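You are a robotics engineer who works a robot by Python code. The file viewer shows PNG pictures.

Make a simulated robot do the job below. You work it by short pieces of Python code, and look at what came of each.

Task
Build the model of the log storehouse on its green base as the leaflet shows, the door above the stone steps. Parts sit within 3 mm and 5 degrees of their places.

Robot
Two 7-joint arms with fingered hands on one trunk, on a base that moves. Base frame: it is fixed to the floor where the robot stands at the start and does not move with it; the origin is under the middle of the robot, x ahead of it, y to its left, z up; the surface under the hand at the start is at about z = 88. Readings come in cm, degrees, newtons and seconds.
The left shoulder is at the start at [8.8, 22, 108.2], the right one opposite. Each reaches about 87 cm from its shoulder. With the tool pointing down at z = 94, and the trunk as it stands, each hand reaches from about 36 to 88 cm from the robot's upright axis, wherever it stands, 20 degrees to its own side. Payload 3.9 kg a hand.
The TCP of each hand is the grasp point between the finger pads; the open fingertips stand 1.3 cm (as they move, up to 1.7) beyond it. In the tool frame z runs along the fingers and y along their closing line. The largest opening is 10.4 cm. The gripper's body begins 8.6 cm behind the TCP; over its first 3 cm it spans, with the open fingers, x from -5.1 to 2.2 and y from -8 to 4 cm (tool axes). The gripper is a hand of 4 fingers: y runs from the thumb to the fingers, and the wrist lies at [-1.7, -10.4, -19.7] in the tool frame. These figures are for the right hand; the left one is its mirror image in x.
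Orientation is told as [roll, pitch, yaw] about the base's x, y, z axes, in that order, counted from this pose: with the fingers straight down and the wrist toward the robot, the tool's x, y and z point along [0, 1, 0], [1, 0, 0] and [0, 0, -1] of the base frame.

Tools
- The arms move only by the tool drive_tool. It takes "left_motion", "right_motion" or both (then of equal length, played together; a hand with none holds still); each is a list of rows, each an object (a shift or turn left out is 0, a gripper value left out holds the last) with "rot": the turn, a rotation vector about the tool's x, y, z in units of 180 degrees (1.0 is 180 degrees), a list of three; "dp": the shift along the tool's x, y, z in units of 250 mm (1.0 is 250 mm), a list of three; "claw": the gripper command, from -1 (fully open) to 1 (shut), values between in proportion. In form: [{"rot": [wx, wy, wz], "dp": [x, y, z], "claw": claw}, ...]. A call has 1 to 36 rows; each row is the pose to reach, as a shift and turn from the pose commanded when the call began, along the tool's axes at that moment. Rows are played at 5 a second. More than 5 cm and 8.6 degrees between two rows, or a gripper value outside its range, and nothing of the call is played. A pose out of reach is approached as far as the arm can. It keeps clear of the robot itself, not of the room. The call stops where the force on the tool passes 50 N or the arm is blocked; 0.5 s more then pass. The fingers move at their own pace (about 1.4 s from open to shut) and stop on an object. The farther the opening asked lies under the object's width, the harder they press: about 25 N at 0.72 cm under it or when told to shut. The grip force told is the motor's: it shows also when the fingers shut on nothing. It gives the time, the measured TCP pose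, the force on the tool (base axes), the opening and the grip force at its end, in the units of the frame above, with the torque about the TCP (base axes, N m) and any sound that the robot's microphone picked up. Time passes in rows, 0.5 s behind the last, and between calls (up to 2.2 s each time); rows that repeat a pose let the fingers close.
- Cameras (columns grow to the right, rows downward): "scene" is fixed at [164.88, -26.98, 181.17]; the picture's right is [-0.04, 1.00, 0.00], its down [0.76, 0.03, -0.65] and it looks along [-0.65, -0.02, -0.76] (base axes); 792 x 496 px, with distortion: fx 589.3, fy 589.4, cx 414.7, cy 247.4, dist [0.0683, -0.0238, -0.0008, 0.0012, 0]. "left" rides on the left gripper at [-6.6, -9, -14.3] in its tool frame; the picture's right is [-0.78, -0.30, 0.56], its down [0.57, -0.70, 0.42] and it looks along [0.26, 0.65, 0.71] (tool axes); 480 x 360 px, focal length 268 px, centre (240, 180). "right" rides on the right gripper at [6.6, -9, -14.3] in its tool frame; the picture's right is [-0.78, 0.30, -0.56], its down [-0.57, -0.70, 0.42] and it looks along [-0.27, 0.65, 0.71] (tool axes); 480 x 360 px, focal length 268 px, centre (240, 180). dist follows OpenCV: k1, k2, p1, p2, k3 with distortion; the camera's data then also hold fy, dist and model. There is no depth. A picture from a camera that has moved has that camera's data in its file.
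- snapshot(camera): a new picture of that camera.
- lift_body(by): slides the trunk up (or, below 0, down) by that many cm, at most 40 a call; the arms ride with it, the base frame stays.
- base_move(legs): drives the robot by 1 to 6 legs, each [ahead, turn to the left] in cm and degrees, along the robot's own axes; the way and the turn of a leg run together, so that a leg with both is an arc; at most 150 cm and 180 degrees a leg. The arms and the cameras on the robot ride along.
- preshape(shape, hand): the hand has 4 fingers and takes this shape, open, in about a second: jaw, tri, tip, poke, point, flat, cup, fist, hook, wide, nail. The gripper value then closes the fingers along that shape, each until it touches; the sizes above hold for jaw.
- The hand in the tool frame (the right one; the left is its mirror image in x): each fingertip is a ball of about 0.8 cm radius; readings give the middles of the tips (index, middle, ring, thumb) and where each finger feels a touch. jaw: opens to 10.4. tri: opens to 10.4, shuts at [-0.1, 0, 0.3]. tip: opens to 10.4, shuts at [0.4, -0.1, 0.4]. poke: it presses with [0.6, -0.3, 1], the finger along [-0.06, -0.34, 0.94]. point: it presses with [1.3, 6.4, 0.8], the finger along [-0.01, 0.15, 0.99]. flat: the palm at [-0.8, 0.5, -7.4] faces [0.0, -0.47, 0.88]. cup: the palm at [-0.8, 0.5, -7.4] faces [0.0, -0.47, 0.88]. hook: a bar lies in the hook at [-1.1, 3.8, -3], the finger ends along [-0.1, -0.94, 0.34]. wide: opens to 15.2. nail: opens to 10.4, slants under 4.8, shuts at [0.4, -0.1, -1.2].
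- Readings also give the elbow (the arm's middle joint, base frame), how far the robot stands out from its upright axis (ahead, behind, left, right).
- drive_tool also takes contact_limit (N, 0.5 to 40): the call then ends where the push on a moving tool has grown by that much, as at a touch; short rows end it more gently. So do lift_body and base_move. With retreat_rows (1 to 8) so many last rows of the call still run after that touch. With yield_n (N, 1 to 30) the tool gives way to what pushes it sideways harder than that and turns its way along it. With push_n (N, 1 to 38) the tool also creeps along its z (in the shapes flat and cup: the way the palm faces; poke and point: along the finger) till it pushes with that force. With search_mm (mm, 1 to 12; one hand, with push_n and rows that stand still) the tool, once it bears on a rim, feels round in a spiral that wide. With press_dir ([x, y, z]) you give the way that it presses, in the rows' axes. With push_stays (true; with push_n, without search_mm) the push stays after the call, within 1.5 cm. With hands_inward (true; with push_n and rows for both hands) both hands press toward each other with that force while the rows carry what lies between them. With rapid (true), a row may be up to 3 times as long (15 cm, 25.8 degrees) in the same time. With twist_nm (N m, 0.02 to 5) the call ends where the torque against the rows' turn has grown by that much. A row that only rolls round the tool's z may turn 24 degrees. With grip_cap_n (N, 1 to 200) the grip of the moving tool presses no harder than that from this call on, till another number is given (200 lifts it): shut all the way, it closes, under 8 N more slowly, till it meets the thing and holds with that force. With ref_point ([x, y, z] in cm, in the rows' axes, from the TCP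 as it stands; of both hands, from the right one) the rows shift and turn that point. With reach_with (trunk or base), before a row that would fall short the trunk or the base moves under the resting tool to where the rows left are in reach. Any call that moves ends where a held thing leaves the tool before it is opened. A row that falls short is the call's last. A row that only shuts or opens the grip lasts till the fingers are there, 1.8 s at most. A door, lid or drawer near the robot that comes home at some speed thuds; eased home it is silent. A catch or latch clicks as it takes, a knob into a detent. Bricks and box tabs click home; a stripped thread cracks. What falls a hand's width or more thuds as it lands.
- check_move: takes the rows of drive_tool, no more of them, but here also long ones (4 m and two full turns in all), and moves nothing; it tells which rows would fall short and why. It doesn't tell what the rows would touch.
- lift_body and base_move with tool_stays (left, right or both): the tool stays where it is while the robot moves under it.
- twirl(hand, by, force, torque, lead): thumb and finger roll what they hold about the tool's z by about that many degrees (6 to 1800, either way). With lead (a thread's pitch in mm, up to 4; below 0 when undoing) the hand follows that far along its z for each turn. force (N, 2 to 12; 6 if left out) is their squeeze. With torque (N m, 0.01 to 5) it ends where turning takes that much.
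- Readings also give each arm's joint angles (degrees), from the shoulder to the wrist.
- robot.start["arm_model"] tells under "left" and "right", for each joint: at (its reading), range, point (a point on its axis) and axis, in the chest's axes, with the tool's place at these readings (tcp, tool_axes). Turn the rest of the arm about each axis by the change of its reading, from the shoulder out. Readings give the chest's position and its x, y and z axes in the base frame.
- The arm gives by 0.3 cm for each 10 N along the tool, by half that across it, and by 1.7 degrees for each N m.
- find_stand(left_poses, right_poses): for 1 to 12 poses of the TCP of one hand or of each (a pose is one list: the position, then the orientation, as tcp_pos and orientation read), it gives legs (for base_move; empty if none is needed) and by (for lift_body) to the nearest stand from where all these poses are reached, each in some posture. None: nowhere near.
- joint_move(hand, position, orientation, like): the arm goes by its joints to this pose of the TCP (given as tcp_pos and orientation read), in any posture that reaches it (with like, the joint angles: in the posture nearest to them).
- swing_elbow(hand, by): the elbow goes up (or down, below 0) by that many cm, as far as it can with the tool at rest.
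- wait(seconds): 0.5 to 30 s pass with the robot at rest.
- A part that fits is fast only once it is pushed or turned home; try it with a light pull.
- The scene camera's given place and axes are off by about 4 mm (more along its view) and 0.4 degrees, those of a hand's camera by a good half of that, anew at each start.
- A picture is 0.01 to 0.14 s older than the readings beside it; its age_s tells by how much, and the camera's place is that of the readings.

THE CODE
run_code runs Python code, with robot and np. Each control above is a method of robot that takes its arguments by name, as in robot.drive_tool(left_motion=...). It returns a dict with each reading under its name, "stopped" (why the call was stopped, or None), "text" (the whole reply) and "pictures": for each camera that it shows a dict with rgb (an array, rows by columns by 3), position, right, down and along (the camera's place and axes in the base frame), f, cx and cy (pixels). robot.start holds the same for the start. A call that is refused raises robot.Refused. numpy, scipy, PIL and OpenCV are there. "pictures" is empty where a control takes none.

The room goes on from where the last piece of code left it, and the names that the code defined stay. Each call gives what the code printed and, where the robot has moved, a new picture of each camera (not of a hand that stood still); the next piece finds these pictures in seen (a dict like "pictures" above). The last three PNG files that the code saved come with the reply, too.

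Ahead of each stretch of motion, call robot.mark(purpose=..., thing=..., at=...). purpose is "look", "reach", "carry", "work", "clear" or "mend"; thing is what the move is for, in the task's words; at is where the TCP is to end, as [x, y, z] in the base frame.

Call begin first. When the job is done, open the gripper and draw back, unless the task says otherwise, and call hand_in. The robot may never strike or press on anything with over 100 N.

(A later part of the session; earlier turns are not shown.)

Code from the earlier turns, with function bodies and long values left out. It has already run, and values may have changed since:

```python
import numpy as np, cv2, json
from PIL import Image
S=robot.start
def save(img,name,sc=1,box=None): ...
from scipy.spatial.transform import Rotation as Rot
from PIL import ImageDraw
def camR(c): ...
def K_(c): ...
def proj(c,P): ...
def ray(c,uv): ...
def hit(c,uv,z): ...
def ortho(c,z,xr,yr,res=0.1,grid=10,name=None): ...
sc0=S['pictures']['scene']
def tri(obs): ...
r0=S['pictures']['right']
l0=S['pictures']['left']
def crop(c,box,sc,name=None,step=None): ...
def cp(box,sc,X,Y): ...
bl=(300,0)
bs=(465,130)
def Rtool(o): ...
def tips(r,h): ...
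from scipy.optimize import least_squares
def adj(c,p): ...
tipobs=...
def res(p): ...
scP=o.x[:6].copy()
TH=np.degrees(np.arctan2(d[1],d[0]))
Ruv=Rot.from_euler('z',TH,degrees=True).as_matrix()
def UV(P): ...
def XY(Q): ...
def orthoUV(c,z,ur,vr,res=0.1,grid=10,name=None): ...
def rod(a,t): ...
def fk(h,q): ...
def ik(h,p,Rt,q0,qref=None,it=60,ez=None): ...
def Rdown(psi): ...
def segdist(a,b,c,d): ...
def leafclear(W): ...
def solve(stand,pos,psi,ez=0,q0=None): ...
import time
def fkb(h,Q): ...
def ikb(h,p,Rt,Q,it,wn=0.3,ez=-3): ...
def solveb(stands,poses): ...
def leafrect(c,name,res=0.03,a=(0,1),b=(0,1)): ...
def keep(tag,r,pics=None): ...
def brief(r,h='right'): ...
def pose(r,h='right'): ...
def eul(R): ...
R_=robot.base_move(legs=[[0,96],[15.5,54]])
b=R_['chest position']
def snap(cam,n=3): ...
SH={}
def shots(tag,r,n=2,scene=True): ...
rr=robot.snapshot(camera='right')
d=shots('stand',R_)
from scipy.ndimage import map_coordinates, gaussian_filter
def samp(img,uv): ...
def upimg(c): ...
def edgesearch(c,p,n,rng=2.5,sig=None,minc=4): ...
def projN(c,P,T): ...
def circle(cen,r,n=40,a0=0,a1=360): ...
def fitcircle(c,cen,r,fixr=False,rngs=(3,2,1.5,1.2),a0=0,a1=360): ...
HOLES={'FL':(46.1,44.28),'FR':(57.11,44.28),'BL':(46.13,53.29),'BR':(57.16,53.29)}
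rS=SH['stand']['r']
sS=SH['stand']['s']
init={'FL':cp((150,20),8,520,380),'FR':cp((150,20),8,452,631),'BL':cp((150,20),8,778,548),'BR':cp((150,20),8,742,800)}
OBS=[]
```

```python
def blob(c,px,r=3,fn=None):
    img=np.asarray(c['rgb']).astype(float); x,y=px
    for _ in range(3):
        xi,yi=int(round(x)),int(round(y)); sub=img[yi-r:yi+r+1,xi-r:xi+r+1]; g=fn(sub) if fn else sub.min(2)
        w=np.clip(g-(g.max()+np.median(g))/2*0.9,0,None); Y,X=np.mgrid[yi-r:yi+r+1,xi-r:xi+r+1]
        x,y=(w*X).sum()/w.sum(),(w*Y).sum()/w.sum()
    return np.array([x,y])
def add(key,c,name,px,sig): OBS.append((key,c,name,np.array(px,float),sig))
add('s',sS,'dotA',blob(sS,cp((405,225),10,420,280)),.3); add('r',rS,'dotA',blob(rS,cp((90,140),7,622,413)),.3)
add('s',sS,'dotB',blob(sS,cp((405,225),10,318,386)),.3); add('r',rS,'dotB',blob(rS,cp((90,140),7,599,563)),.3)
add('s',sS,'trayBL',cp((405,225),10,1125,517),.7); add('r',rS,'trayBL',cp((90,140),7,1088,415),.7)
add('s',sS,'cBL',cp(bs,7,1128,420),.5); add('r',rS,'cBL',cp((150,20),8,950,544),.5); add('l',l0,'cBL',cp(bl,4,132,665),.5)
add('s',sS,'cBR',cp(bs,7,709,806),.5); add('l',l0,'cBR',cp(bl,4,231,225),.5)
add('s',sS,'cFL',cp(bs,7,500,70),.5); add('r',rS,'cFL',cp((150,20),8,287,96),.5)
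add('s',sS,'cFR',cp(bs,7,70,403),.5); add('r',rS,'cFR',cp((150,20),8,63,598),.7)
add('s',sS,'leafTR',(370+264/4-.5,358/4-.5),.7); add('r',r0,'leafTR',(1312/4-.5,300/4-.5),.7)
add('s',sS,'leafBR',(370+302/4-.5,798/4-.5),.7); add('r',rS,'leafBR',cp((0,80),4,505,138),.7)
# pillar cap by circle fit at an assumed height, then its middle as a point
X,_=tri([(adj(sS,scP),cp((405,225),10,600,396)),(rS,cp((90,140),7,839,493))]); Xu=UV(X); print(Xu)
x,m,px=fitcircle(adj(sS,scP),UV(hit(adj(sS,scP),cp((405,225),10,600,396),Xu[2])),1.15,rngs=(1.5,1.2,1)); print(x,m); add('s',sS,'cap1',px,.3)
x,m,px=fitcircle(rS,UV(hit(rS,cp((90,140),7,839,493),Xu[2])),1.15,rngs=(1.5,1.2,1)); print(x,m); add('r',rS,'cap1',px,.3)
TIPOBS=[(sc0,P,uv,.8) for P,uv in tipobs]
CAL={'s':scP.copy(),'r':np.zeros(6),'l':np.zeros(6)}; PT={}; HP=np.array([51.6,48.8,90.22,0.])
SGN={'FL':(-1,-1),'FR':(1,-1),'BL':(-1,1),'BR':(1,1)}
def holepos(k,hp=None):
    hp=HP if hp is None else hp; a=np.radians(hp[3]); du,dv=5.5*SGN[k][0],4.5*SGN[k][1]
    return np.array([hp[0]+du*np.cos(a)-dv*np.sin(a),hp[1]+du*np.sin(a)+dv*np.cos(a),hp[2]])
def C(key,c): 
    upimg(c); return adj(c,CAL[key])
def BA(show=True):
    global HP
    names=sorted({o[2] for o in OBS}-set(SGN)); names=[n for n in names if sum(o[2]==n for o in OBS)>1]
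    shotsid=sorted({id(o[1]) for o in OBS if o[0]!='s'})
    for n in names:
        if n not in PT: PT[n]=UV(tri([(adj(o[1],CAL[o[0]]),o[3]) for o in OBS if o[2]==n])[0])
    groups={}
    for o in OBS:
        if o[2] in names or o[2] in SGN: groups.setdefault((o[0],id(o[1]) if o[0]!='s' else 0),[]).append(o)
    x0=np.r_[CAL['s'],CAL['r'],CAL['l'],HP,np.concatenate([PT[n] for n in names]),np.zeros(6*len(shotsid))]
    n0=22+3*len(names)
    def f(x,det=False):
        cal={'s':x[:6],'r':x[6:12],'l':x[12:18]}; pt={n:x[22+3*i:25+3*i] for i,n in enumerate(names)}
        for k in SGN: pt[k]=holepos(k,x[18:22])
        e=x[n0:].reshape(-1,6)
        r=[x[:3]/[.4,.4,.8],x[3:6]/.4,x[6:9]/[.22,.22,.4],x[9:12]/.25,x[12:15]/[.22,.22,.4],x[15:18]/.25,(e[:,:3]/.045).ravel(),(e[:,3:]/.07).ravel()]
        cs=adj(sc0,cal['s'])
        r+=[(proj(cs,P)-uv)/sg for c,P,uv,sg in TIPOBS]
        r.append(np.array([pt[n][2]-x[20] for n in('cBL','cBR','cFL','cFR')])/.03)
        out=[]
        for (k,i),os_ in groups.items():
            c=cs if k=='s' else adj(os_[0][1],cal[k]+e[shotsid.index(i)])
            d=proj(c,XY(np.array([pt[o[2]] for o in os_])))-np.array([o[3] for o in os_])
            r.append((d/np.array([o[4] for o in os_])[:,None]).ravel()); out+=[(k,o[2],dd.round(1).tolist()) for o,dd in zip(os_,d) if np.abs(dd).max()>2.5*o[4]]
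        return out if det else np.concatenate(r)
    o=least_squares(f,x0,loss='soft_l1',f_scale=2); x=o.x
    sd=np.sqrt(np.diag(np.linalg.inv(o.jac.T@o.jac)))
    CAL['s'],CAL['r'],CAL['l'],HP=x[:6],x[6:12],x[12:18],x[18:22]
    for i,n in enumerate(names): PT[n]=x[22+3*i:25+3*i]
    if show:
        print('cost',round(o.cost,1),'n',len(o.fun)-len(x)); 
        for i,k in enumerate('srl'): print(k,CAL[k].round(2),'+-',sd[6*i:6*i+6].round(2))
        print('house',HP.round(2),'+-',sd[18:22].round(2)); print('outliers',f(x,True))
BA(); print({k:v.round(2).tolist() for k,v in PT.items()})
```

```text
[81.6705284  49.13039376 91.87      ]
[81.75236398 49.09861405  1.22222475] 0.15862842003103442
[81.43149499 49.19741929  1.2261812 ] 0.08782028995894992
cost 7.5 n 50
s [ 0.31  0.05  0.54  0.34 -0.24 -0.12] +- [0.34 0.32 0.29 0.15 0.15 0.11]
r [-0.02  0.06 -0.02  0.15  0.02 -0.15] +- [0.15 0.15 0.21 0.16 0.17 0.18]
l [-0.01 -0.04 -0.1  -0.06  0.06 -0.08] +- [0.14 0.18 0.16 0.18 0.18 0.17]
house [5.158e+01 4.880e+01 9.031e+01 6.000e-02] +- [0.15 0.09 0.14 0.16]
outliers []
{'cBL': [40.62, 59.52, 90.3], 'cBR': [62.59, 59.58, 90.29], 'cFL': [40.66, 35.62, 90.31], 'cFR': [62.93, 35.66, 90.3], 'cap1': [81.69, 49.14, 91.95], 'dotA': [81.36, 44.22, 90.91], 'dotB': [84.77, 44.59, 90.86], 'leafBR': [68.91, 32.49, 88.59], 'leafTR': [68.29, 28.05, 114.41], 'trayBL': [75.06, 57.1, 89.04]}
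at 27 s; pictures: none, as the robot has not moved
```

```python
from scipy.spatial import ConvexHull
def facesof(V,tag=''):
    V=np.asarray(V,float); hl=ConvexHull(V); out=[]; seen_=[]
    for eq in hl.equations:
        if any(np.allclose(eq,e,atol=1e-6) for e in seen_): continue
        seen_.append(eq); n=eq[:3]; P=V[np.abs(V@n+eq[3])<1e-6]; c=P.mean(0)
        e1=P[0]-c; e1/=np.linalg.norm(e1); e2=np.cross(n,e1)
        P=P[np.argsort(np.arctan2((P-c)@e2,(P-c)@e1))]
        out.append((P,n,tag+str(tuple(np.sign(np.round(n,2)).astype(int)))))
    return out
LG=dict(W=1.8,H=2.0,c=0.35,nb=0.95,nt=1.25,Ls=7.6,Ll=9.1,ds=5.5,dl=7.0)
def logmodel(kind,g=None):
    g=g or LG; W,H,c=g['W']/2,g['H']/2,g['c']; L,d=(g['Ls'],g['ds']) if kind=='s' else (g['Ll'],g['dl']); nb,nt=g['nb'],g['nt']
    def sec(a0,a1,s0,s1):
        V=[]
        for a,s in((a0,s0),(a1,s1)):
            for sb in(1,-1):
                for sh in(1,-1):
                    k=(nt-nb)/(H/2)
                    V+=[(a+s*(nt-nb),sb*(W-c),sh*H),(a+s*k*max(H/2-c,0),sb*W,sh*(H-c))]
                    if s: V+=[(a,sb*W,sh*H/2)]
        return np.unique(np.round(V,6),axis=0)
    def box(a0,a1): return [(a,b,h) for a in(a0,a1) for b in(-W,W) for h in(-H/2,H/2)]
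    return [facesof(sec(-L,-d-nb,0,-1)),facesof(box(-d-nb,-d+nb),'n'),facesof(sec(-d+nb,d-nb,1,-1)),facesof(box(d-nb,d+nb),'n'),facesof(sec(d+nb,L,1,0))]
SS=4
def render(c,model,R,t,box):
    # R,t: object to uv frame
    x0,y0,x1,y1=box; ids=np.zeros(((y1-y0)*SS,(x1-x0)*SS),np.uint8); cam=R.T@(UV(c['position'])-t); cl={}
    def dist(pc): 
        V=np.concatenate([f[0] for f in pc]); return np.linalg.norm(np.clip(cam,V.min(0),V.max(0))-cam)+1e-3*np.linalg.norm(V.mean(0)-cam)
    for pc in sorted(model,key=dist,reverse=True):
        for P,n,k in pc:
            kk=k if not(k[0]=='n' and k.endswith('(0))')) else k[1:]
            i=cl.setdefault(kk,len(cl)+1)
            if n@(cam-P[0])<=0: continue
            p=(proj(c,XY(P@R.T+t))-[x0,y0]+.5)*SS-.5
            cv2.fillConvexPoly(ids,np.round(p*16).astype(np.int32),i,cv2.LINE_8,4)
    return ids,cl
def cover(ids,keys,cl,blur):
    h,w=ids.shape[0]//SS,ids.shape[1]//SS
    return np.stack([cv2.GaussianBlur(cv2.resize((ids==cl[k]).astype(np.float32),(w,h),interpolation=cv2.INTER_AREA),(0,0),blur) if k in cl else np.zeros((h,w),np.float32) for k in keys],-1)
CW=np.array([[1,-1,0],[.35,.35,-.7],[.12,.12,.12]]).T
def bbox(c,model,R,t,m=8):
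    p=proj(c,XY(np.concatenate([f[0] for pc in model for f in pc])@R.T+t)); H,W=c['rgb'].shape[:2]
    return (int(max(p[:,0].min()-m,0)),int(max(p[:,1].min()-m,0)),int(min(p[:,0].max()+m,W)),int(min(p[:,1].max()+m,H)))
def prep(c,model,R,t,dil=2,mask=None,cw=None):
    box=bbox(c,model,R,t); ids,cl=render(c,model,R,t,box); x0,y0,x1,y1=box
    img=np.asarray(c['rgb'])[y0:y1,x0:x1].astype(np.float32)@(CW if cw is None else cw).astype(np.float32)
    sil=cv2.resize((ids>0).astype(np.float32),(x1-x0,y1-y0),interpolation=cv2.INTER_AREA)>0.3
    D=cv2.distanceTransform((~sil).astype(np.uint8),cv2.DIST_L2,3)
    valid=np.ones_like(sil) if mask is None else ~mask[y0:y1,x0:x1]
    out=((D>dil)&valid).astype(np.float32); num=0;den=0
    for s,w in((1.2,1),(3,.01),(8,1e-4)): num=num+w*cv2.GaussianBlur(img*out[...,None],(0,0),s); den=den+w*cv2.GaussianBlur(out,(0,0),s)
    bg=num/(den[...,None]+1e-12); sel=(D<=dil+1.5)&valid
    keys=[k for k in cl if (ids==cl[k]).sum()>SS*SS]
    return dict(c=c,box=box,img=img[sel],bg=bg[sel],sel=sel,keys=keys)
def photores(v,model,R,t,blur,cols=None):
    ids,cl=render(v['c'],model,R,t,v['box']); A=cover(ids,v['keys'],cl,blur)[v['sel']]
    h,w=v['sel'].shape; tot=cv2.GaussianBlur(cv2.resize((ids>0).astype(np.float32),(w,h),interpolation=cv2.INTER_AREA),(0,0),blur)[v['sel']]
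    y=v['img']-(1-tot)[:,None]*v['bg']; mean=np.median(v['img'][tot>.9],0) if (tot>.9).any() else v['img'].mean(0)
    y=y-tot[:,None]*mean; w_=v.get('w',np.ones(len(y)))[:,None]
    col=np.linalg.solve(A.T@(A*w_)+1.0*np.eye(A.shape[1]),A.T@(y*w_))
    return y-A@col
def fitviews(build,x0,steps,views,prior=None,its=6,blur=0.65,dils=(4,3,2,2,2,2),cw=None,scale=6):
    # build(x) -> list (one per view) of (model,R,t)
    x=np.array(x0,float); steps=np.array(steps,float)
    for it in range(its):
        B=build(x); dl=dils[min(it,len(dils)-1)]; bl_=blur
        vs=[prep(c,*b,dil=dl,mask=m,cw=cw) for (c,m),b in zip(views,B)]
        for inner in range(2):
            B=build(x); r0_=[]
            for v,b in zip(vs,B):
                r=photores(v,*b,bl_); v['w']=1/(1+(r**2).sum(1)/(scale*(2 if it<2 else 1))**2); r0_.append(photores(v,*b,bl_))
            w=np.concatenate([np.repeat(v['w'],3) for v in vs]); r=np.concatenate([a.ravel() for a in r0_]); J=[]
            for i in range(len(x)):
                e=np.zeros(len(x)); e[i]=steps[i]
                J.append(np.concatenate([(photores(v,*bp,bl_)-photores(v,*bm,bl_)).ravel() for v,bp,bm in zip(vs,build(x+e),build(x-e))])/2)
            J=np.array(J).T; s2=(w*r*r).mean()*8
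            Hs=J.T@(J*w[:,None])/s2+1e-3*np.eye(len(x)); g=J.T@(w*r)/s2
            if prior is not None:
                m_,sg=np.array(prior[0],float),np.array(prior[1],float); Hs+=np.diag((steps/sg)**2); g+=(x-m_)*steps/sg**2
            dx=-np.linalg.solve(Hs,g)*1.3; dx*=min(1,5/np.abs(dx).max()); x+=dx*steps
        if it>2 and np.abs(dx).max()<0.08: break
    return x,np.sqrt(np.diag(np.linalg.inv(Hs)))*steps,float(np.sqrt((w*r*r).mean()))
def overlay(c,items,sc_=None,m=12,size=900,box=None):
    bs_=np.array([bbox(c,*it,m=m) for it in items]); box=box or (bs_[:,0].min(),bs_[:,1].min(),bs_[:,2].max(),bs_[:,3].max())
    sc_=sc_ or max(1,min(10,int(size/max(box[2]-box[0],box[3]-box[1]))))
    im=np.array(crop(c,tuple(int(b) for b in box),sc_)); global SS; old=SS; SS=sc_
    for it in items:
        ids,_=render(c,*it,box); e=np.zeros(ids.shape,bool); e[:-1]|=ids[1:]!=ids[:-1]; e[:,:-1]|=ids[:,1:]!=ids[:,:-1]
        im[e]=(im[e]*.35+np.array([0,255,255])*.65).astype(np.uint8)
    SS=old; return Image.fromarray(im)
def side(ims,name):
    W_=Image.new('RGB',(sum(i.width for i in ims),max(i.height for i in ims))); x=0
    for i in ims: W_.paste(i,(x,0)); x+=i.width
    W_.save(name)
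def Rz(a): return Rot.from_euler('z',a,degrees=True).as_matrix()
cS,cR=C('s',sS),C('r',rS)
ZF=88.6
def build(x):
    g=dict(LG,W=x[4],H=x[5],c=x[6],nb=x[7],nt=x[8],Ls=x[9],ds=x[10]); m=logmodel('s',g)
    return [(m,Rz(x[3]),np.array([x[0],x[1],x[2]]))]*2
x0=[83,52.7,89.6,0.5,1.8,2.0,.35,.95,1.25,7.6,5.5]
t0=time.time(); x,sd,rms=fitviews(build,x0,[.06,.06,.06,.5,.08,.08,.06,.06,.06,.06,.06],[(cS,None),(cR,None)],prior=(x0,[1,1,1,5,.3,.3,.15,.2,.2,.5,.3])); print(x.round(2),sd.round(2),rms,time.time()-t0)
side([overlay(cS,build(x)[:1]),overlay(cR,build(x)[:1])],'a.png')
```

```text
[82.83 52.74 89.68  0.2   1.76  2.2   0.32  0.89  1.19  7.43  5.49] [0.01 0.   0.01 0.03 0.01 0.01 0.01 0.01 0.01 0.01 0.01] 1.8097749587425171 29.531604766845703
at 27 s; pictures: a.png
```

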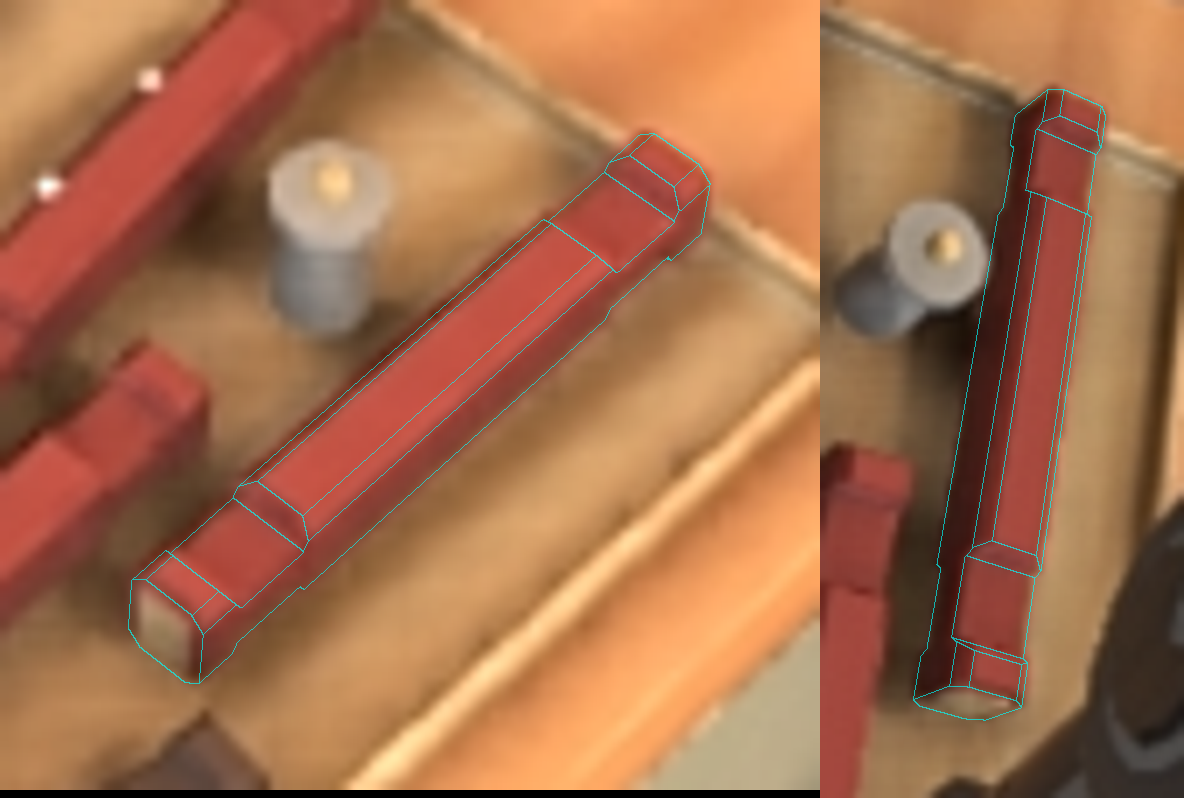

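```python
LG.update(W=1.78,H=2.2,c=.33,nb=.9,nt=1.2,Ls=7.47,ds=5.5)
import functools
@functools.lru_cache(None)
def longm(L,d): return logmodel('l',dict(LG,Ll=L,dl=d))
def build(x): return [(longm(round(x[4],3),round(x[5],3)),Rz(x[3]),np.array(x[:3]))]*2
x0=[86.4,38.5,89.68,6.5,9.1,7.1]
x,sd,rms=fitviews(build,x0,[.06,.06,.06,.5,.06,.06],[(cS,None),(cR,None)]); print(x.round(2),sd.round(2),rms)
side([overlay(cS,build(x)[:1]),overlay(cR,build(x)[:1])],'a.png')
def revolve(prof,n=20):
    a=np.linspace(0,2*np.pi,n+1); pcs=[]
    for i in range(len(prof)-1):
        (h0,r0_),(h1,r1_)=prof[i],prof[i+1]
        if h1<=h0: continue
        fs=[]
        for j in range(n):
            am=(a[j]+a[j+1])/2; nn=np.array([np.cos(am)*(h1-h0),np.sin(am)*(h1-h0),r0_-r1_]); nn/=np.linalg.norm(nn)
            P=np.array([[r*np.cos(b),r*np.sin(b),h] for h,r,b in((h0,r0_,a[j]),(h0,r0_,a[j+1]),(h1,r1_,a[j+1]),(h1,r1_,a[j]))])
            fs.append((P,nn,'s%d_%d'%(i,j//4)))
        fs.append((np.c_[r1_*np.cos(a[:-1]),r1_*np.sin(a[:-1]),np.full(n,h1)],np.array([0,0,1.]),'t%d'%i))
        pcs.append(fs)
    return pcs
def pilprof(rb=.92,h1=1.6,rn=.68,hn=2.5,rc=1.2,hc=3.35,tc=.35,rp=.33,hp=.55): return [(0,rb),(h1,rb),(hn,rn),(hc-tc,rn+.2),(hc-tc,rc),(hc,rc),(hc,rp),(hc+hp,rp*.8)]
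pm=revolve(pilprof()); it=(pm,np.eye(3),np.array([81.69,49.14,88.58]))
side([overlay(cS,[it],16,6),overlay(cR,[it],16,6),crop(r0,(88,66,116,98),16)],'b.png')
side([crop(sS,(275,212,300,242),16),crop(sS,(160,286,190,318),16),crop(sS,(128,304,158,336),16)],'c.png')
```

```text
[86.42 38.7  89.83  6.87  8.83  7.  ] [0.01 0.   0.01 0.02 0.01 0.01] 1.6845356157982114
at 27 s; pictures: a.png, b.png, c.png
```

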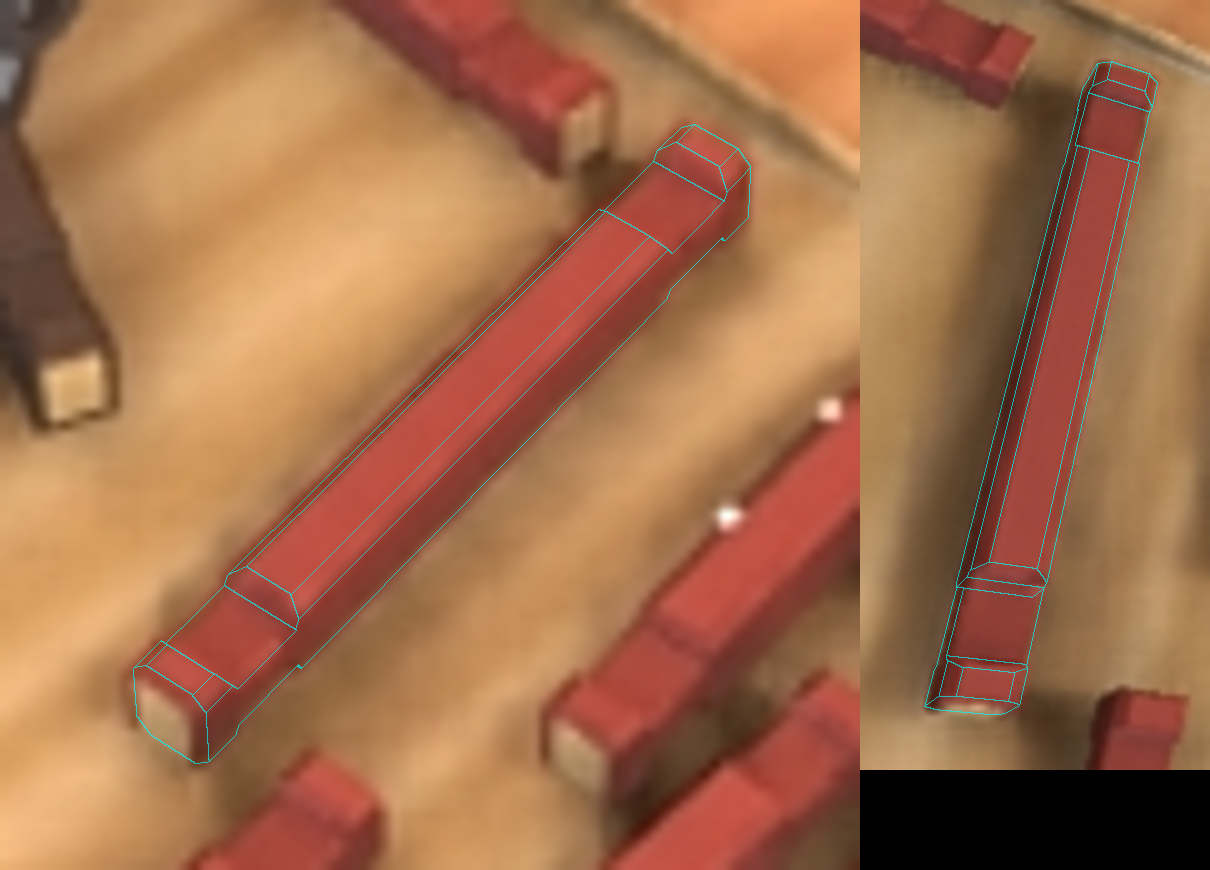

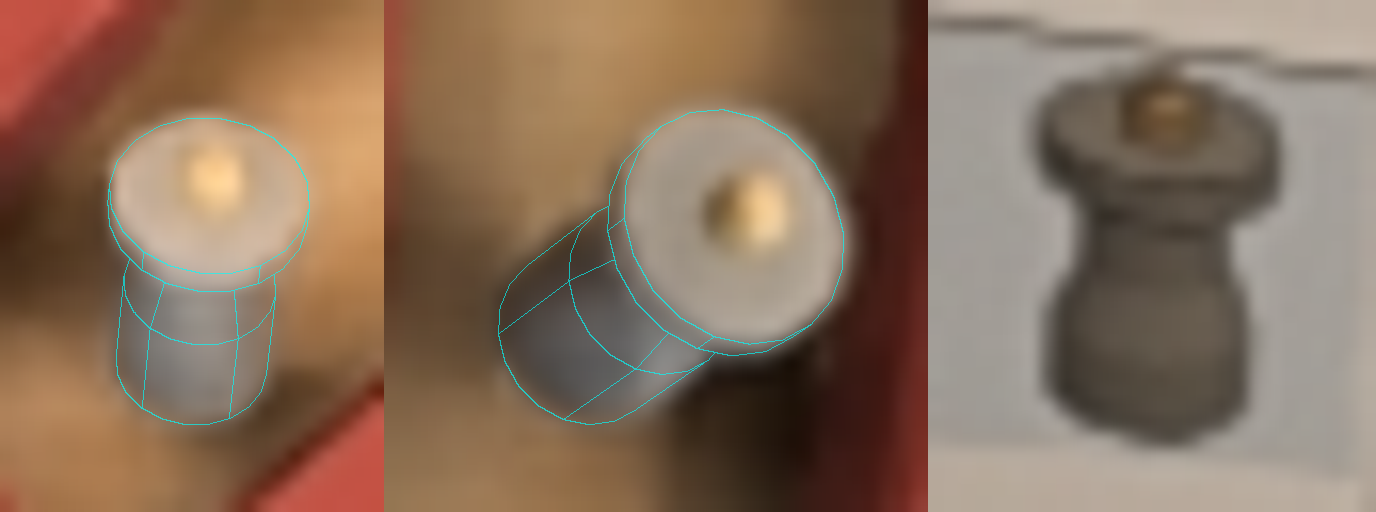

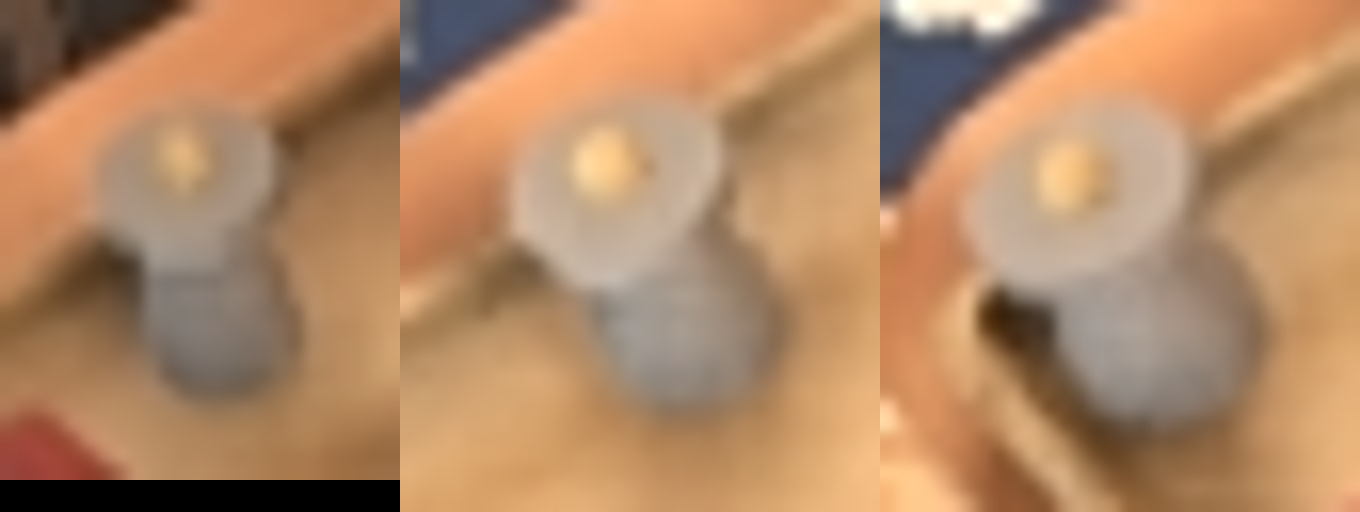

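```python
LG.update(Ll=8.93,dl=7.0)
MS=logmodel('s'); ML=logmodel('l')
R_=robot.preshape(shape='tri',hand='right'); print(R_['text'])
```

```text
time: 27.8
left_tcp_pos: [7.37, -13.29, 138.87]
left_orientation: [0.0, 0.0, 97.0]
left_wrist_force: [-0.2, 0.3, 0.1]
left_torque: [0.0, 0.01, 0.0]
left_grip_width: 10.38
left_finger_force: 0.2
left_shape: jaw
left_fingertips: [[-1.14, 5.96, 0.4], [1.06, 6.01, 0.4], [3.52, 5.96, 0.04], [-0.07, -6.02, 0.08]]
left_joint angles: [60.2, 69.4, -18.5, 116.8, 72.4, -103.2, 48.7]
left_elbow: [-9.82, -44.68, 135.33]
right_tcp_pos: [97.9, -31.97, 111.95]
right_orientation: [0.0, -0.1, 124.1]
right_wrist_force: [-0.6, -0.4, 0.7]
right_torque: [-0.02, 0.0, -0.02]
right_grip_width: 10.4
right_finger_force: 0.0
right_shape: tri
right_fingertips: [[1.26, 5.87, 0.33], [-1.1, 6.01, 0.35], [-3.06, -0.69, -4.99], [0.06, -5.97, 0.13]]
right_joint angles: [-42.2, 53.2, 60.0, 103.3, 99.7, -87.4, -52.3]
right_elbow: [84.86, -67.36, 124.26]
trunk travel left (down, up): [-79.8, 14.2]
robot x, y, heading: [38.4, -64.95, 97.4]
stands out: [63.2, 23.8, 53.1, 74.6]
chest position: [38.55, -65.06, 134.55]
chest axes: [[-0.124, 0.9923, 0.0], [-0.9923, -0.124, 0.0002], [0.0001, 0.0, 1.0]]
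at 28 s; pictures: scene
```

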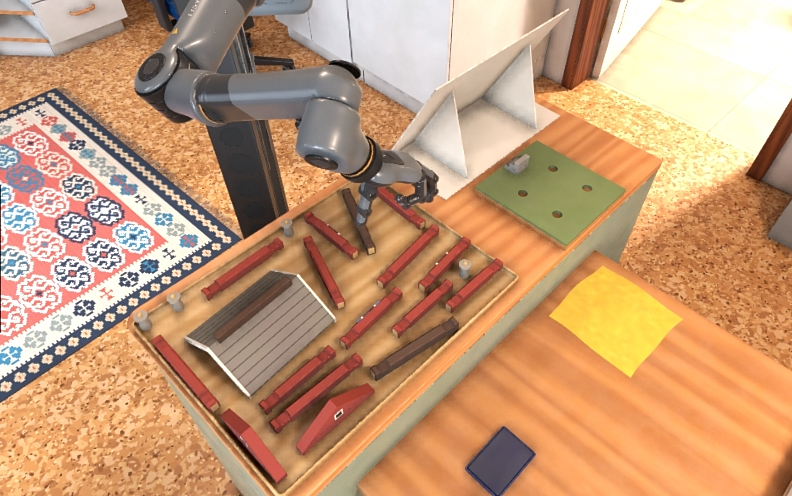

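```python
from scipy.spatial.transform import Slerp
from scipy.interpolate import CubicSpline
def cur():
    p,R=pose(R_); return UV(p),Ruv.T@R
def claw_of(w): return float(np.clip(1-2*w/10.4,-1,1))
CLAW=[-1.0]
def psiof(R): return np.degrees(np.arctan2(R[1,1],R[0,1]))%360
def mkrows(poses,claws=None):
    p0,R0=cur(); rows=[]
    for i,(p,R) in enumerate(poses):
        row={'dp':[float(a) for a in R0.T@(p-p0)/25],'rot':[float(a) for a in Rot.from_matrix(R0.T@R).as_rotvec()/np.pi]}
        if claws is not None: row['claw']=float(claws[i])
        rows.append(row)
    return rows
def path(way,Rg=None,vmax=4.0,rad=4.0,rs=(0,1),vend=0.8,v0=1.0,acc=1.0,wmax=7.5):
    # polyline through way (uv frame) with rounded corners; turn spread over the share rs of the way
    p0,R0=cur(); Rg=R0 if Rg is None else Rg
    pts=[p0]+[np.array(w,float) for w in way]; dense=[pts[0]]
    for i in range(1,len(pts)):
        if i<len(pts)-1:
            a,b,c=pts[i-1],pts[i],pts[i+1]; la,lc=np.linalg.norm(b-a),np.linalg.norm(c-b)
            ra=min(rad,la*(.75 if i==1 else .5)); rc=min(rad,lc*(.75 if i==len(pts)-2 else .5)); A=b+(a-b)*ra/la; Cc=b+(c-b)*rc/lc
            dense+=[(1-t)**2*A+2*t*(1-t)*b+t*t*Cc for t in np.linspace(0,1,12)]
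        else: dense.append(pts[i])
    dense=np.array(dense); s=np.r_[0,np.cumsum(np.linalg.norm(np.diff(dense,axis=0),axis=1))]; L=max(s[-1],1e-6)
    rv=Rot.from_matrix(Rg@R0.T).as_rotvec(); ang=np.degrees(np.linalg.norm(rv))
    g=np.linspace(0,L,400); fr=np.clip((g/L-rs[0])/(rs[1]-rs[0]),0,1); fr=0.5*fr+0.5*fr*fr*(3-2*fr)
    v=np.minimum(vmax,wmax/np.maximum(np.gradient(fr*ang,g),1e-6)); v=np.minimum(v,np.sqrt(v0**2+2*acc*g)); v=np.minimum(v,np.sqrt(vend**2+2*acc*(L-g)))
    T=np.r_[0,np.cumsum(np.diff(g)/((v[1:]+v[:-1])/2))]; n=max(1,int(np.ceil(T[-1])))
    gs=np.interp(np.linspace(0,T[-1],n+1)[1:],T,g)
    return [(np.array([np.interp(x,s,dense[:,k]) for k in range(3)]),Rot.from_rotvec(rv*np.interp(x,g,fr)).as_matrix()@R0) for x in gs]
def go(poses,w=None,ws=(0,1),check=True,**kw):
    global R_
    claws=None
    if w is not None:
        c1=claw_of(w); n=len(poses); f=np.clip((np.arange(1,n+1)/n-ws[0])/max(ws[1]-ws[0],1e-6),0,1); claws=CLAW[0]+(c1-CLAW[0])*f
    rows=mkrows(poses,claws)
    if check:
        ck=robot.check_move(right_motion=rows)
        if 'every row is in reach' not in ck['text']: print('NOT RUN',ck['text']); return None
    R_=robot.drive_tool(right_motion=rows,**kw)
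    if w is not None: CLAW[0]=c1
    brief(R_); extra={k:v for k,v in R_.items() if any(s in k for s in('sound','touch','heard','felt'))}
    print('   tips',R_['right_fingertips'],extra,'torque',R_['right_torque'])
    return R_
def mark(purpose,thing,at): robot.mark(purpose=purpose,thing=thing,at=[float(a) for a in XY(at)])
P1=np.array([81.69,49.14,88.58])
mark('reach','first pillar',P1+[0,0,2.8])
ps=path([P1+[0.1,-0.1,8.0]],Rdown(178)); print(len(ps))
go(ps,w=4.0)
d=shots('pil1_hover',R_)
```

```text
8
t 29.9 stop None | uv [81.67 48.94 96.54] ori [0.2, 0.3, 135.6] psi 178.2 F [0.3, -0.5, -0.2] w 4.06 gf 0.0 
   q [-15.4, 56.7, 24.3, 83.1, 91.0, -75.7, -65.5] elbow [100.  16. 120.] base [38.4, -64.93, 97.4] chest [38.54, -65.05, 134.55]
   tips [[0.87, 2.72, 0.28], [-1.19, 2.85, 0.32], [-3.1, -0.7, -5.58], [-0.03, -2.58, 0.19]] {} torque [-0.01, -0.02, 0.03]
at 30 s; pictures: scene, right
```

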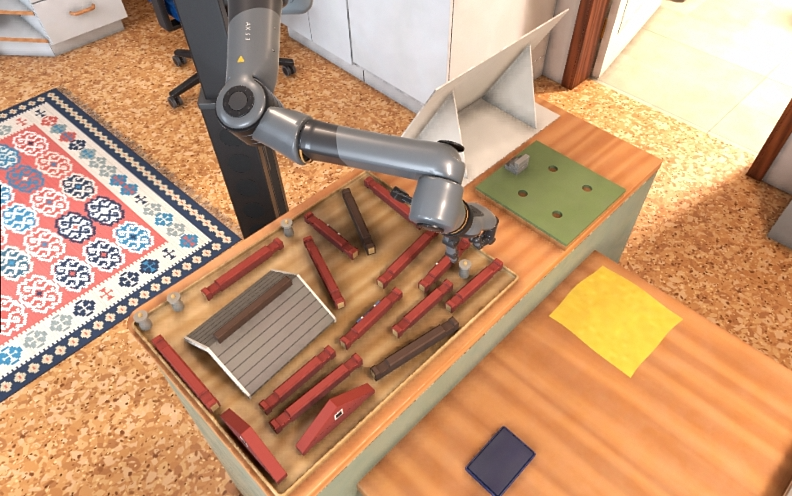

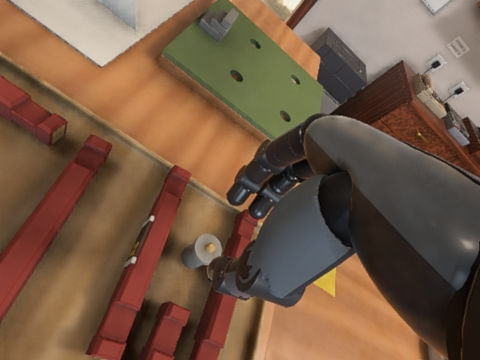

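```python
def addholes(key,raw,ks=('FL','FR','BL','BR'),sig=.25):
    c=C(key,raw)
    for k in ks:
        x,m,px=fitcircle(c,holepos(k),1.03); print(k,x.round(2),round(m,2)); add(key,raw,k,px,sig)
def drawtips(c,r,im,box,s):
    d=ImageDraw.Draw(im)
    for P in tips(r,'right'):
        p=(proj(c,P)+.5-box[:2])*s; v=P-c['position']; rr=0.8*c['f']/(v@c['along'])*s
        d.ellipse([p[0]-rr,p[1]-rr,p[0]+rr,p[1]+rr],outline=(255,255,0))
    return im
raw=d['r']; addholes('r',raw)
c=C('r',raw)
x,m,px=fitcircle(c,PT['cap1'],1.2,rngs=(3,2,1.5,1.2)); print('cap',x,m); add('r',raw,'cap1',px,.4)
for n in('dotA','dotB'): add('r',raw,n,blob(raw,proj(c,XY(PT[n]))),.5)
BA(); print(PT['cap1'])
c=C('r',raw); box=np.array((110,170,300,310))
side([drawtips(c,R_,overlay(c,[(pm,np.eye(3),PT['cap1']-[0,0,3.35])],7,box=tuple(box)),box,7)],'a.png')
cs=C('s',d['s']); box=np.array((420,200,510,290))
side([drawtips(cs,R_,crop(cs,tuple(box),10,None,10),box,10)],'b.png')
```

```text
FL [46.05 44.23  1.  ] 0.07
FR [57.03 44.28  1.02] 0.04
BL [46.02 53.22  0.99] 0.1
BR [57.   53.27  1.01] 0.05
cap [81.63423039 49.11468235  1.19602547] 0.09399700503742292
cost 8.4 n 64
s [ 0.33  0.1   0.54  0.32 -0.24 -0.1 ] +- [0.34 0.32 0.29 0.15 0.15 0.11]
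r [-0.06  0.07 -0.04  0.18 -0.   -0.21] +- [0.12 0.12 0.17 0.13 0.13 0.15]
l [-0.   -0.03 -0.11 -0.04  0.06 -0.07] +- [0.14 0.17 0.15 0.18 0.18 0.17]
house [5.156e+01 4.879e+01 9.029e+01 9.000e-02] +- [0.14 0.08 0.13 0.15]
outliers []
[81.66029981 49.12388583 91.8808189 ]
at 30 s; pictures: a.png, b.png
```

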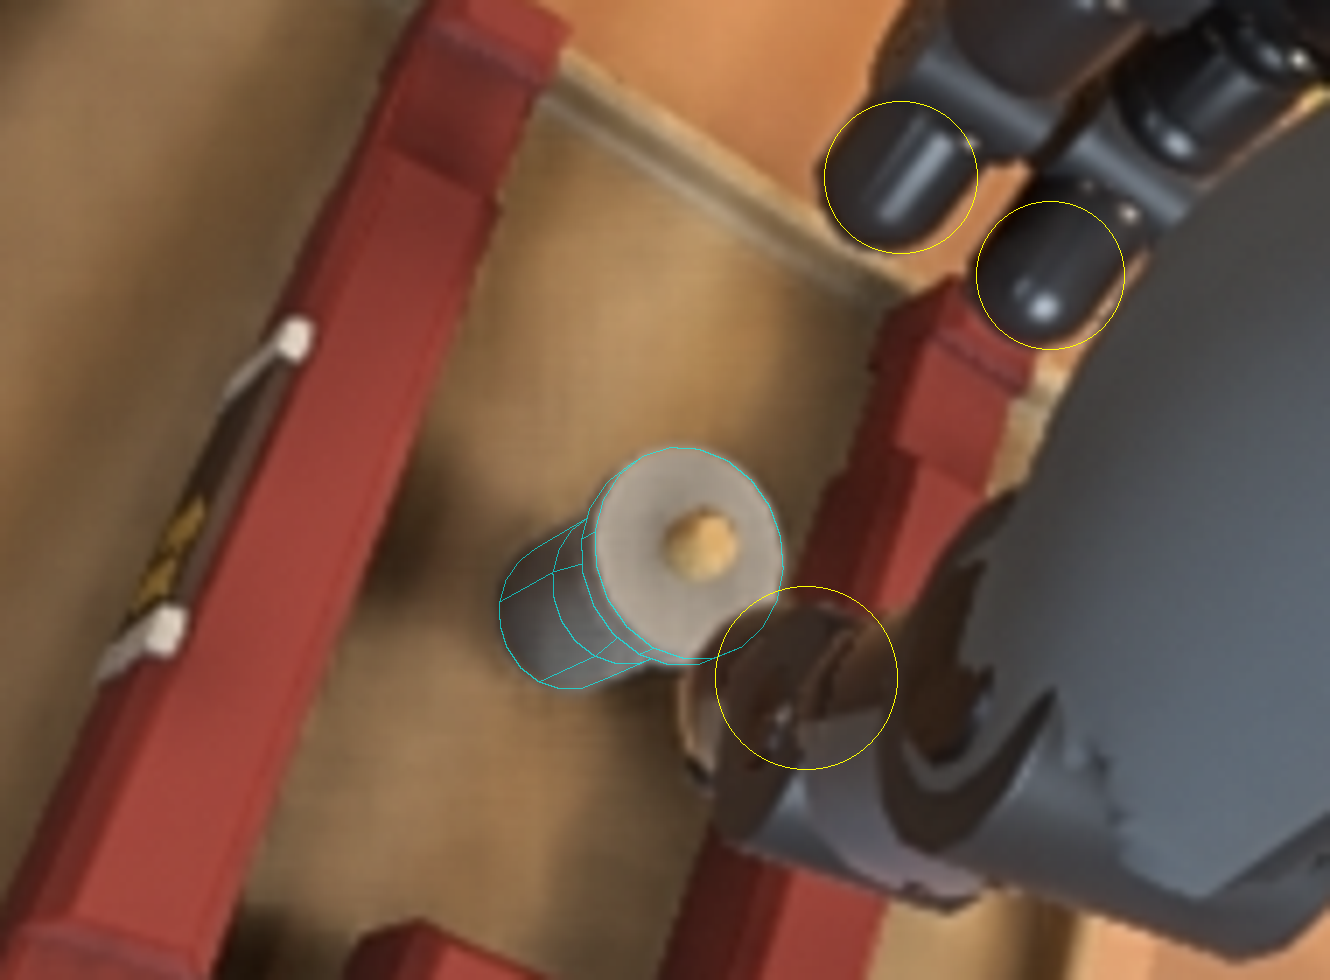

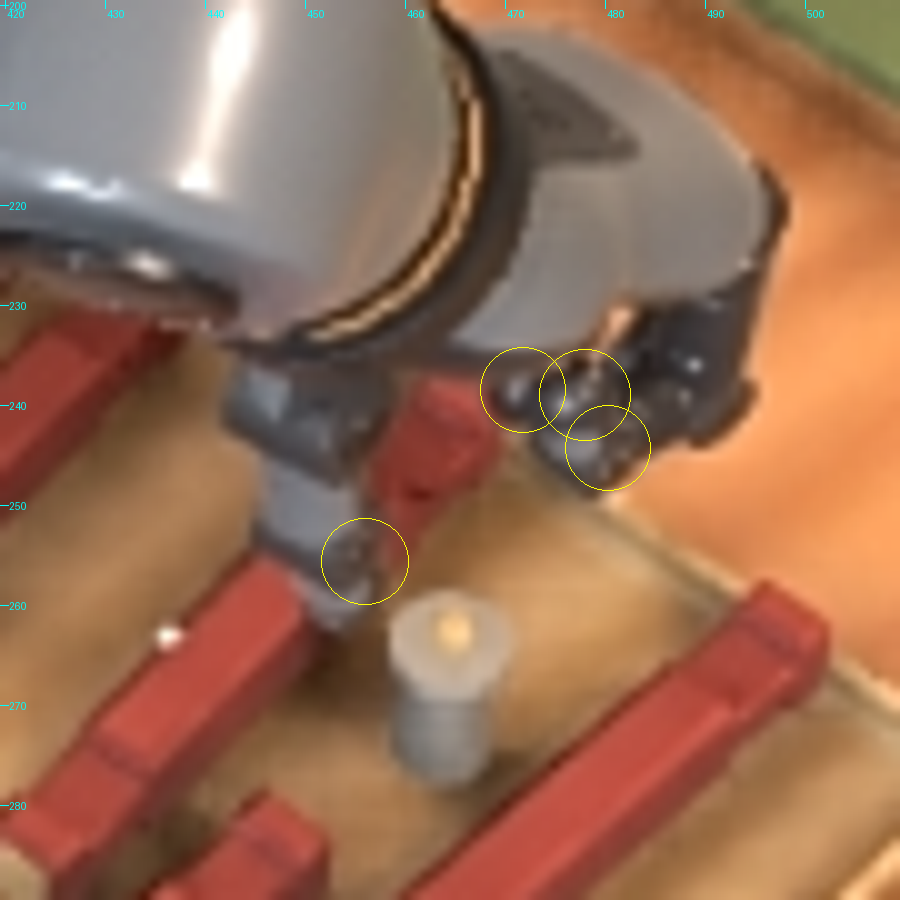

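```python
cs=C('s',sS); box=np.array((345,170,455,240))
a=drawtips(cs,SH['stand']['read'],crop(cs,tuple(box),12,None,10),box,12); a.save('a.png')
s2=snap('scene',3); cs=C('s',s2); box=np.array((435,225,500,285))
side([drawtips(cs,R_,crop(cs,tuple(box),12,None,10),box,12),crop(cs,tuple(box),12,None,10)],'b.png')
cs=C('s',sc0); box=np.array((420,20,480,60))
side([drawtips(cs,S,crop(cs,tuple(box),12,None,10),box,12)],'c.png')
print(R_['text'])
```

```text
time: 29.9
left_tcp_pos: [7.35, -13.28, 138.87]
left_orientation: [0.0, 0.0, 97.0]
left_wrist_force: [-0.4, 0.1, 0.1]
left_torque: [0.04, 0.04, 0.05]
left_grip_width: 10.38
left_finger_force: 0.0
left_shape: jaw
left_fingertips: [[-1.14, 5.96, 0.4], [1.06, 6.01, 0.4], [3.52, 5.96, 0.04], [-0.07, -6.02, 0.08]]
left_joint angles: [60.2, 69.4, -18.5, 116.8, 72.4, -103.2, 48.7]
left_elbow: [-9.82, -44.68, 135.33]
right_tcp_pos: [93.25, -19.22, 96.54]
right_orientation: [0.2, 0.3, 135.6]
right_wrist_force: [0.3, -0.5, -0.2]
right_torque: [-0.01, -0.02, 0.03]
right_grip_width: 4.06
right_finger_force: 0.0
right_shape: tri
right_fingertips: [[0.87, 2.72, 0.28], [-1.19, 2.85, 0.32], [-3.1, -0.7, -5.58], [-0.03, -2.58, 0.19]]
right_joint angles: [-15.4, 56.7, 24.3, 83.1, 91.0, -75.7, -65.5]
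right_elbow: [84.95, -56.08, 119.75]
right joints allow a turn about the tool's z of: [260.0, -120.0]
trunk travel left (down, up): [-79.8, 14.2]
robot x, y, heading: [38.4, -64.93, 97.4]
stands out: [63.2, 23.8, 53.1, 73.4]
chest position: [38.54, -65.05, 134.55]
chest axes: [[-0.1239, 0.9923, 0.0001], [-0.9923, -0.1239, 0.0001], [0.0001, -0.0001, 1.0]]
at 30 s; pictures: a.png, b.png, c.png
```

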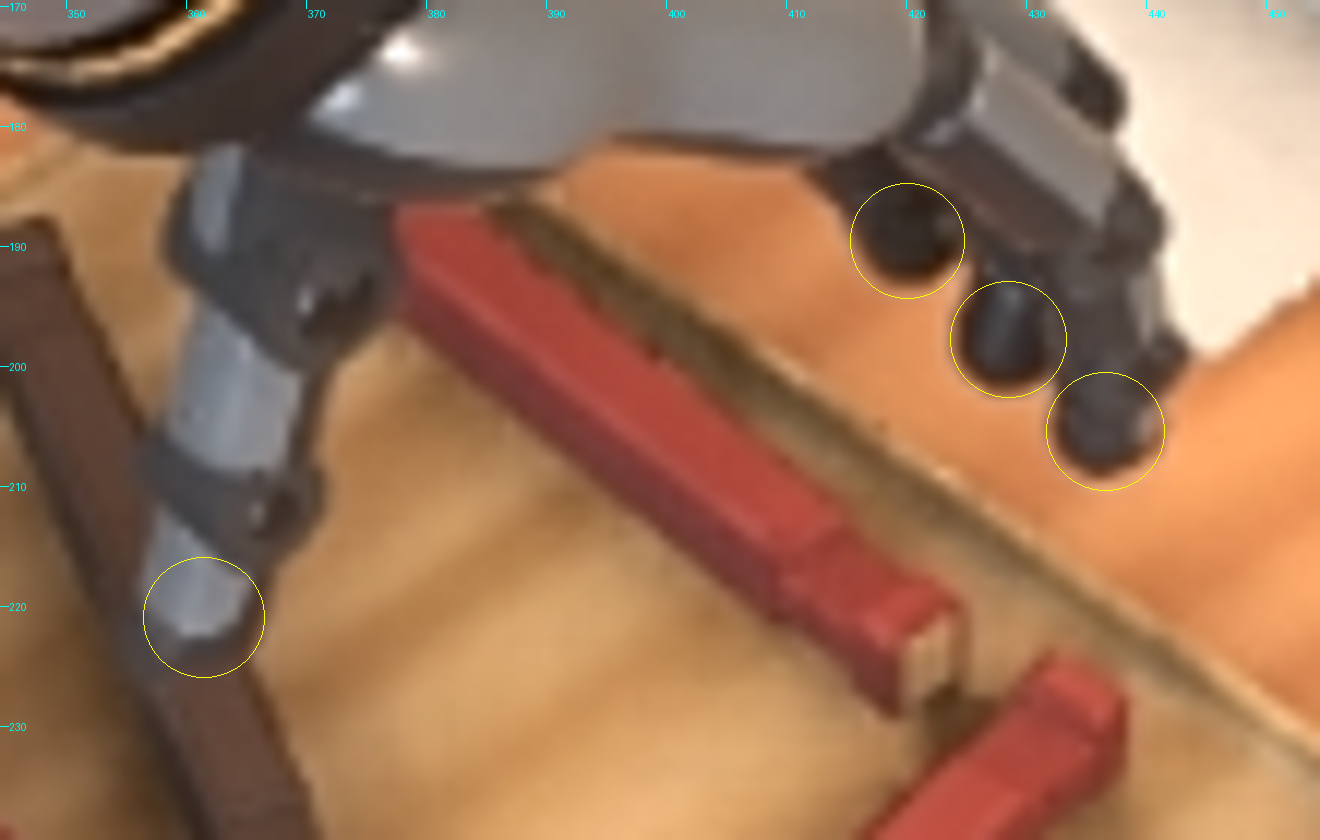

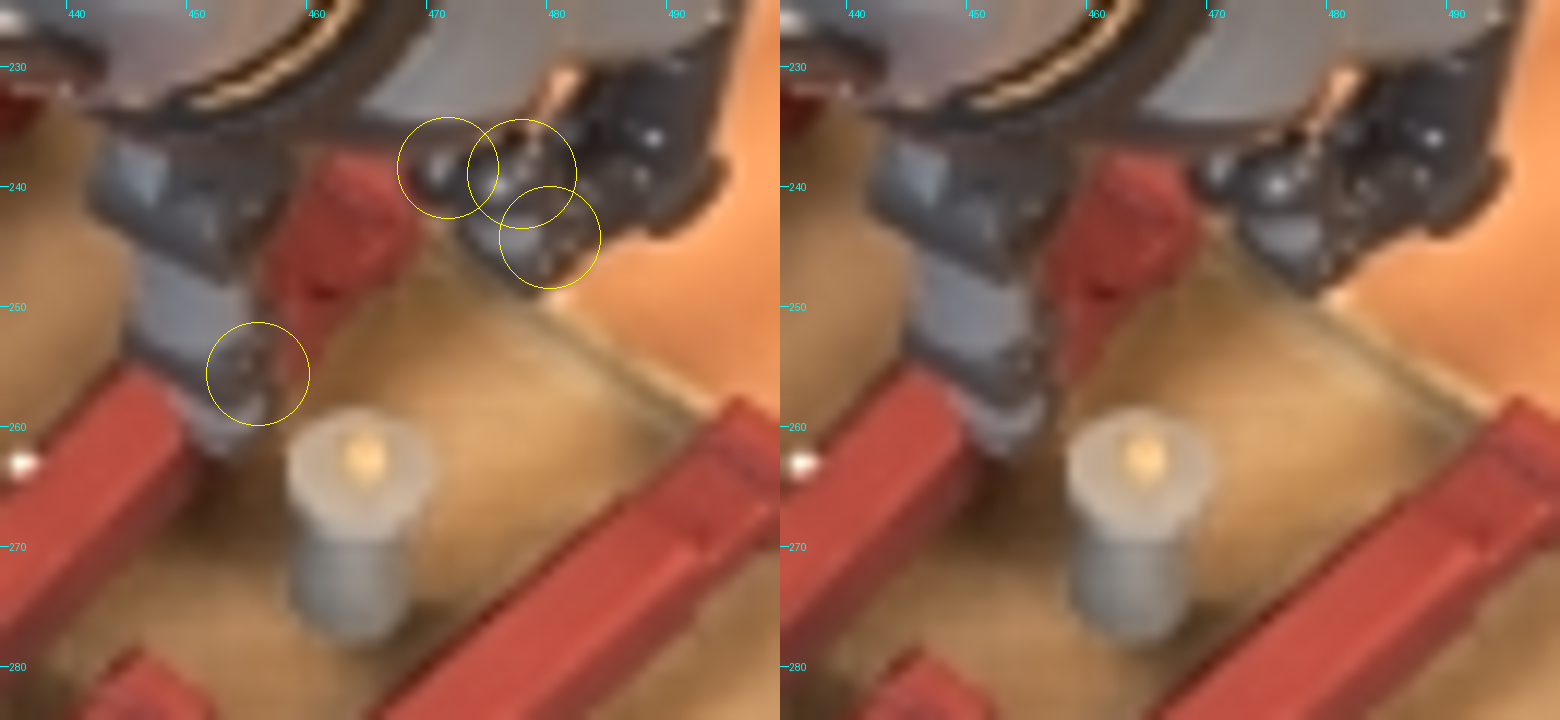

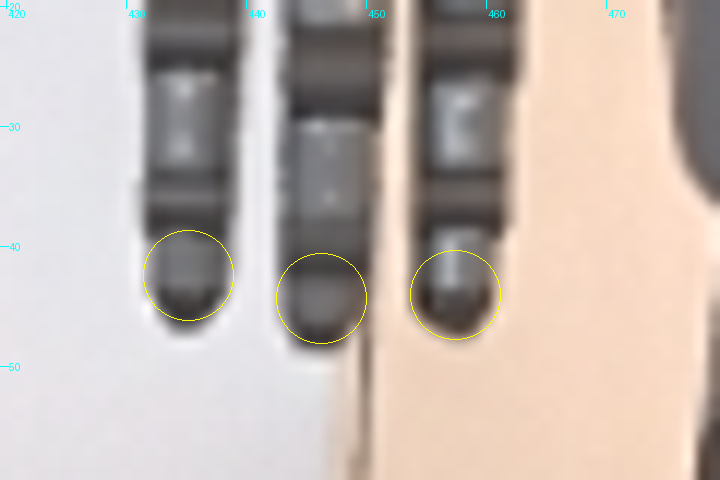

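```python
def intool(c,r,px,xplane):
    p,R=pose(r); o=R.T@(c['position']-p); dd=R.T@ray(c,px)[0]; return (o+dd*(xplane-o[0])/dd[0]).round(2)
c=C('r',d['r']); p_,Rt_=pose(R_)
print('index tip',intool(c,R_,cp((110,170),7,893,172),.87),'dip',intool(c,R_,cp((110,170),7,985,95),.87))
print('middle tip',intool(c,R_,cp((110,170),7,1048,272),-1.19),'dip',intool(c,R_,cp((110,170),7,1140,180),-1.15))
cs=C('s',s2)
for a,b in(((451,255),(223,277)),((448.5,242),(252,282))):
    X,e=tri([(cs,a),(c,b)]); print((Rt_.T@(X-p_)).round(2),e)
crop(c,(195,110,345,320),6,'a.png',10)
```

```text
index tip [0.87 2.94 0.56] dip [ 0.87  3.18 -1.02]
middle tip [-1.19  2.93  0.4 ] dip [-1.15  3.53 -1.01]
[ 0.26 -3.61 -0.67] [0.05, 0.05]
[ 0.58 -4.48 -4.49] [0.18, 0.18]
at 30 s; pictures: a.png
```

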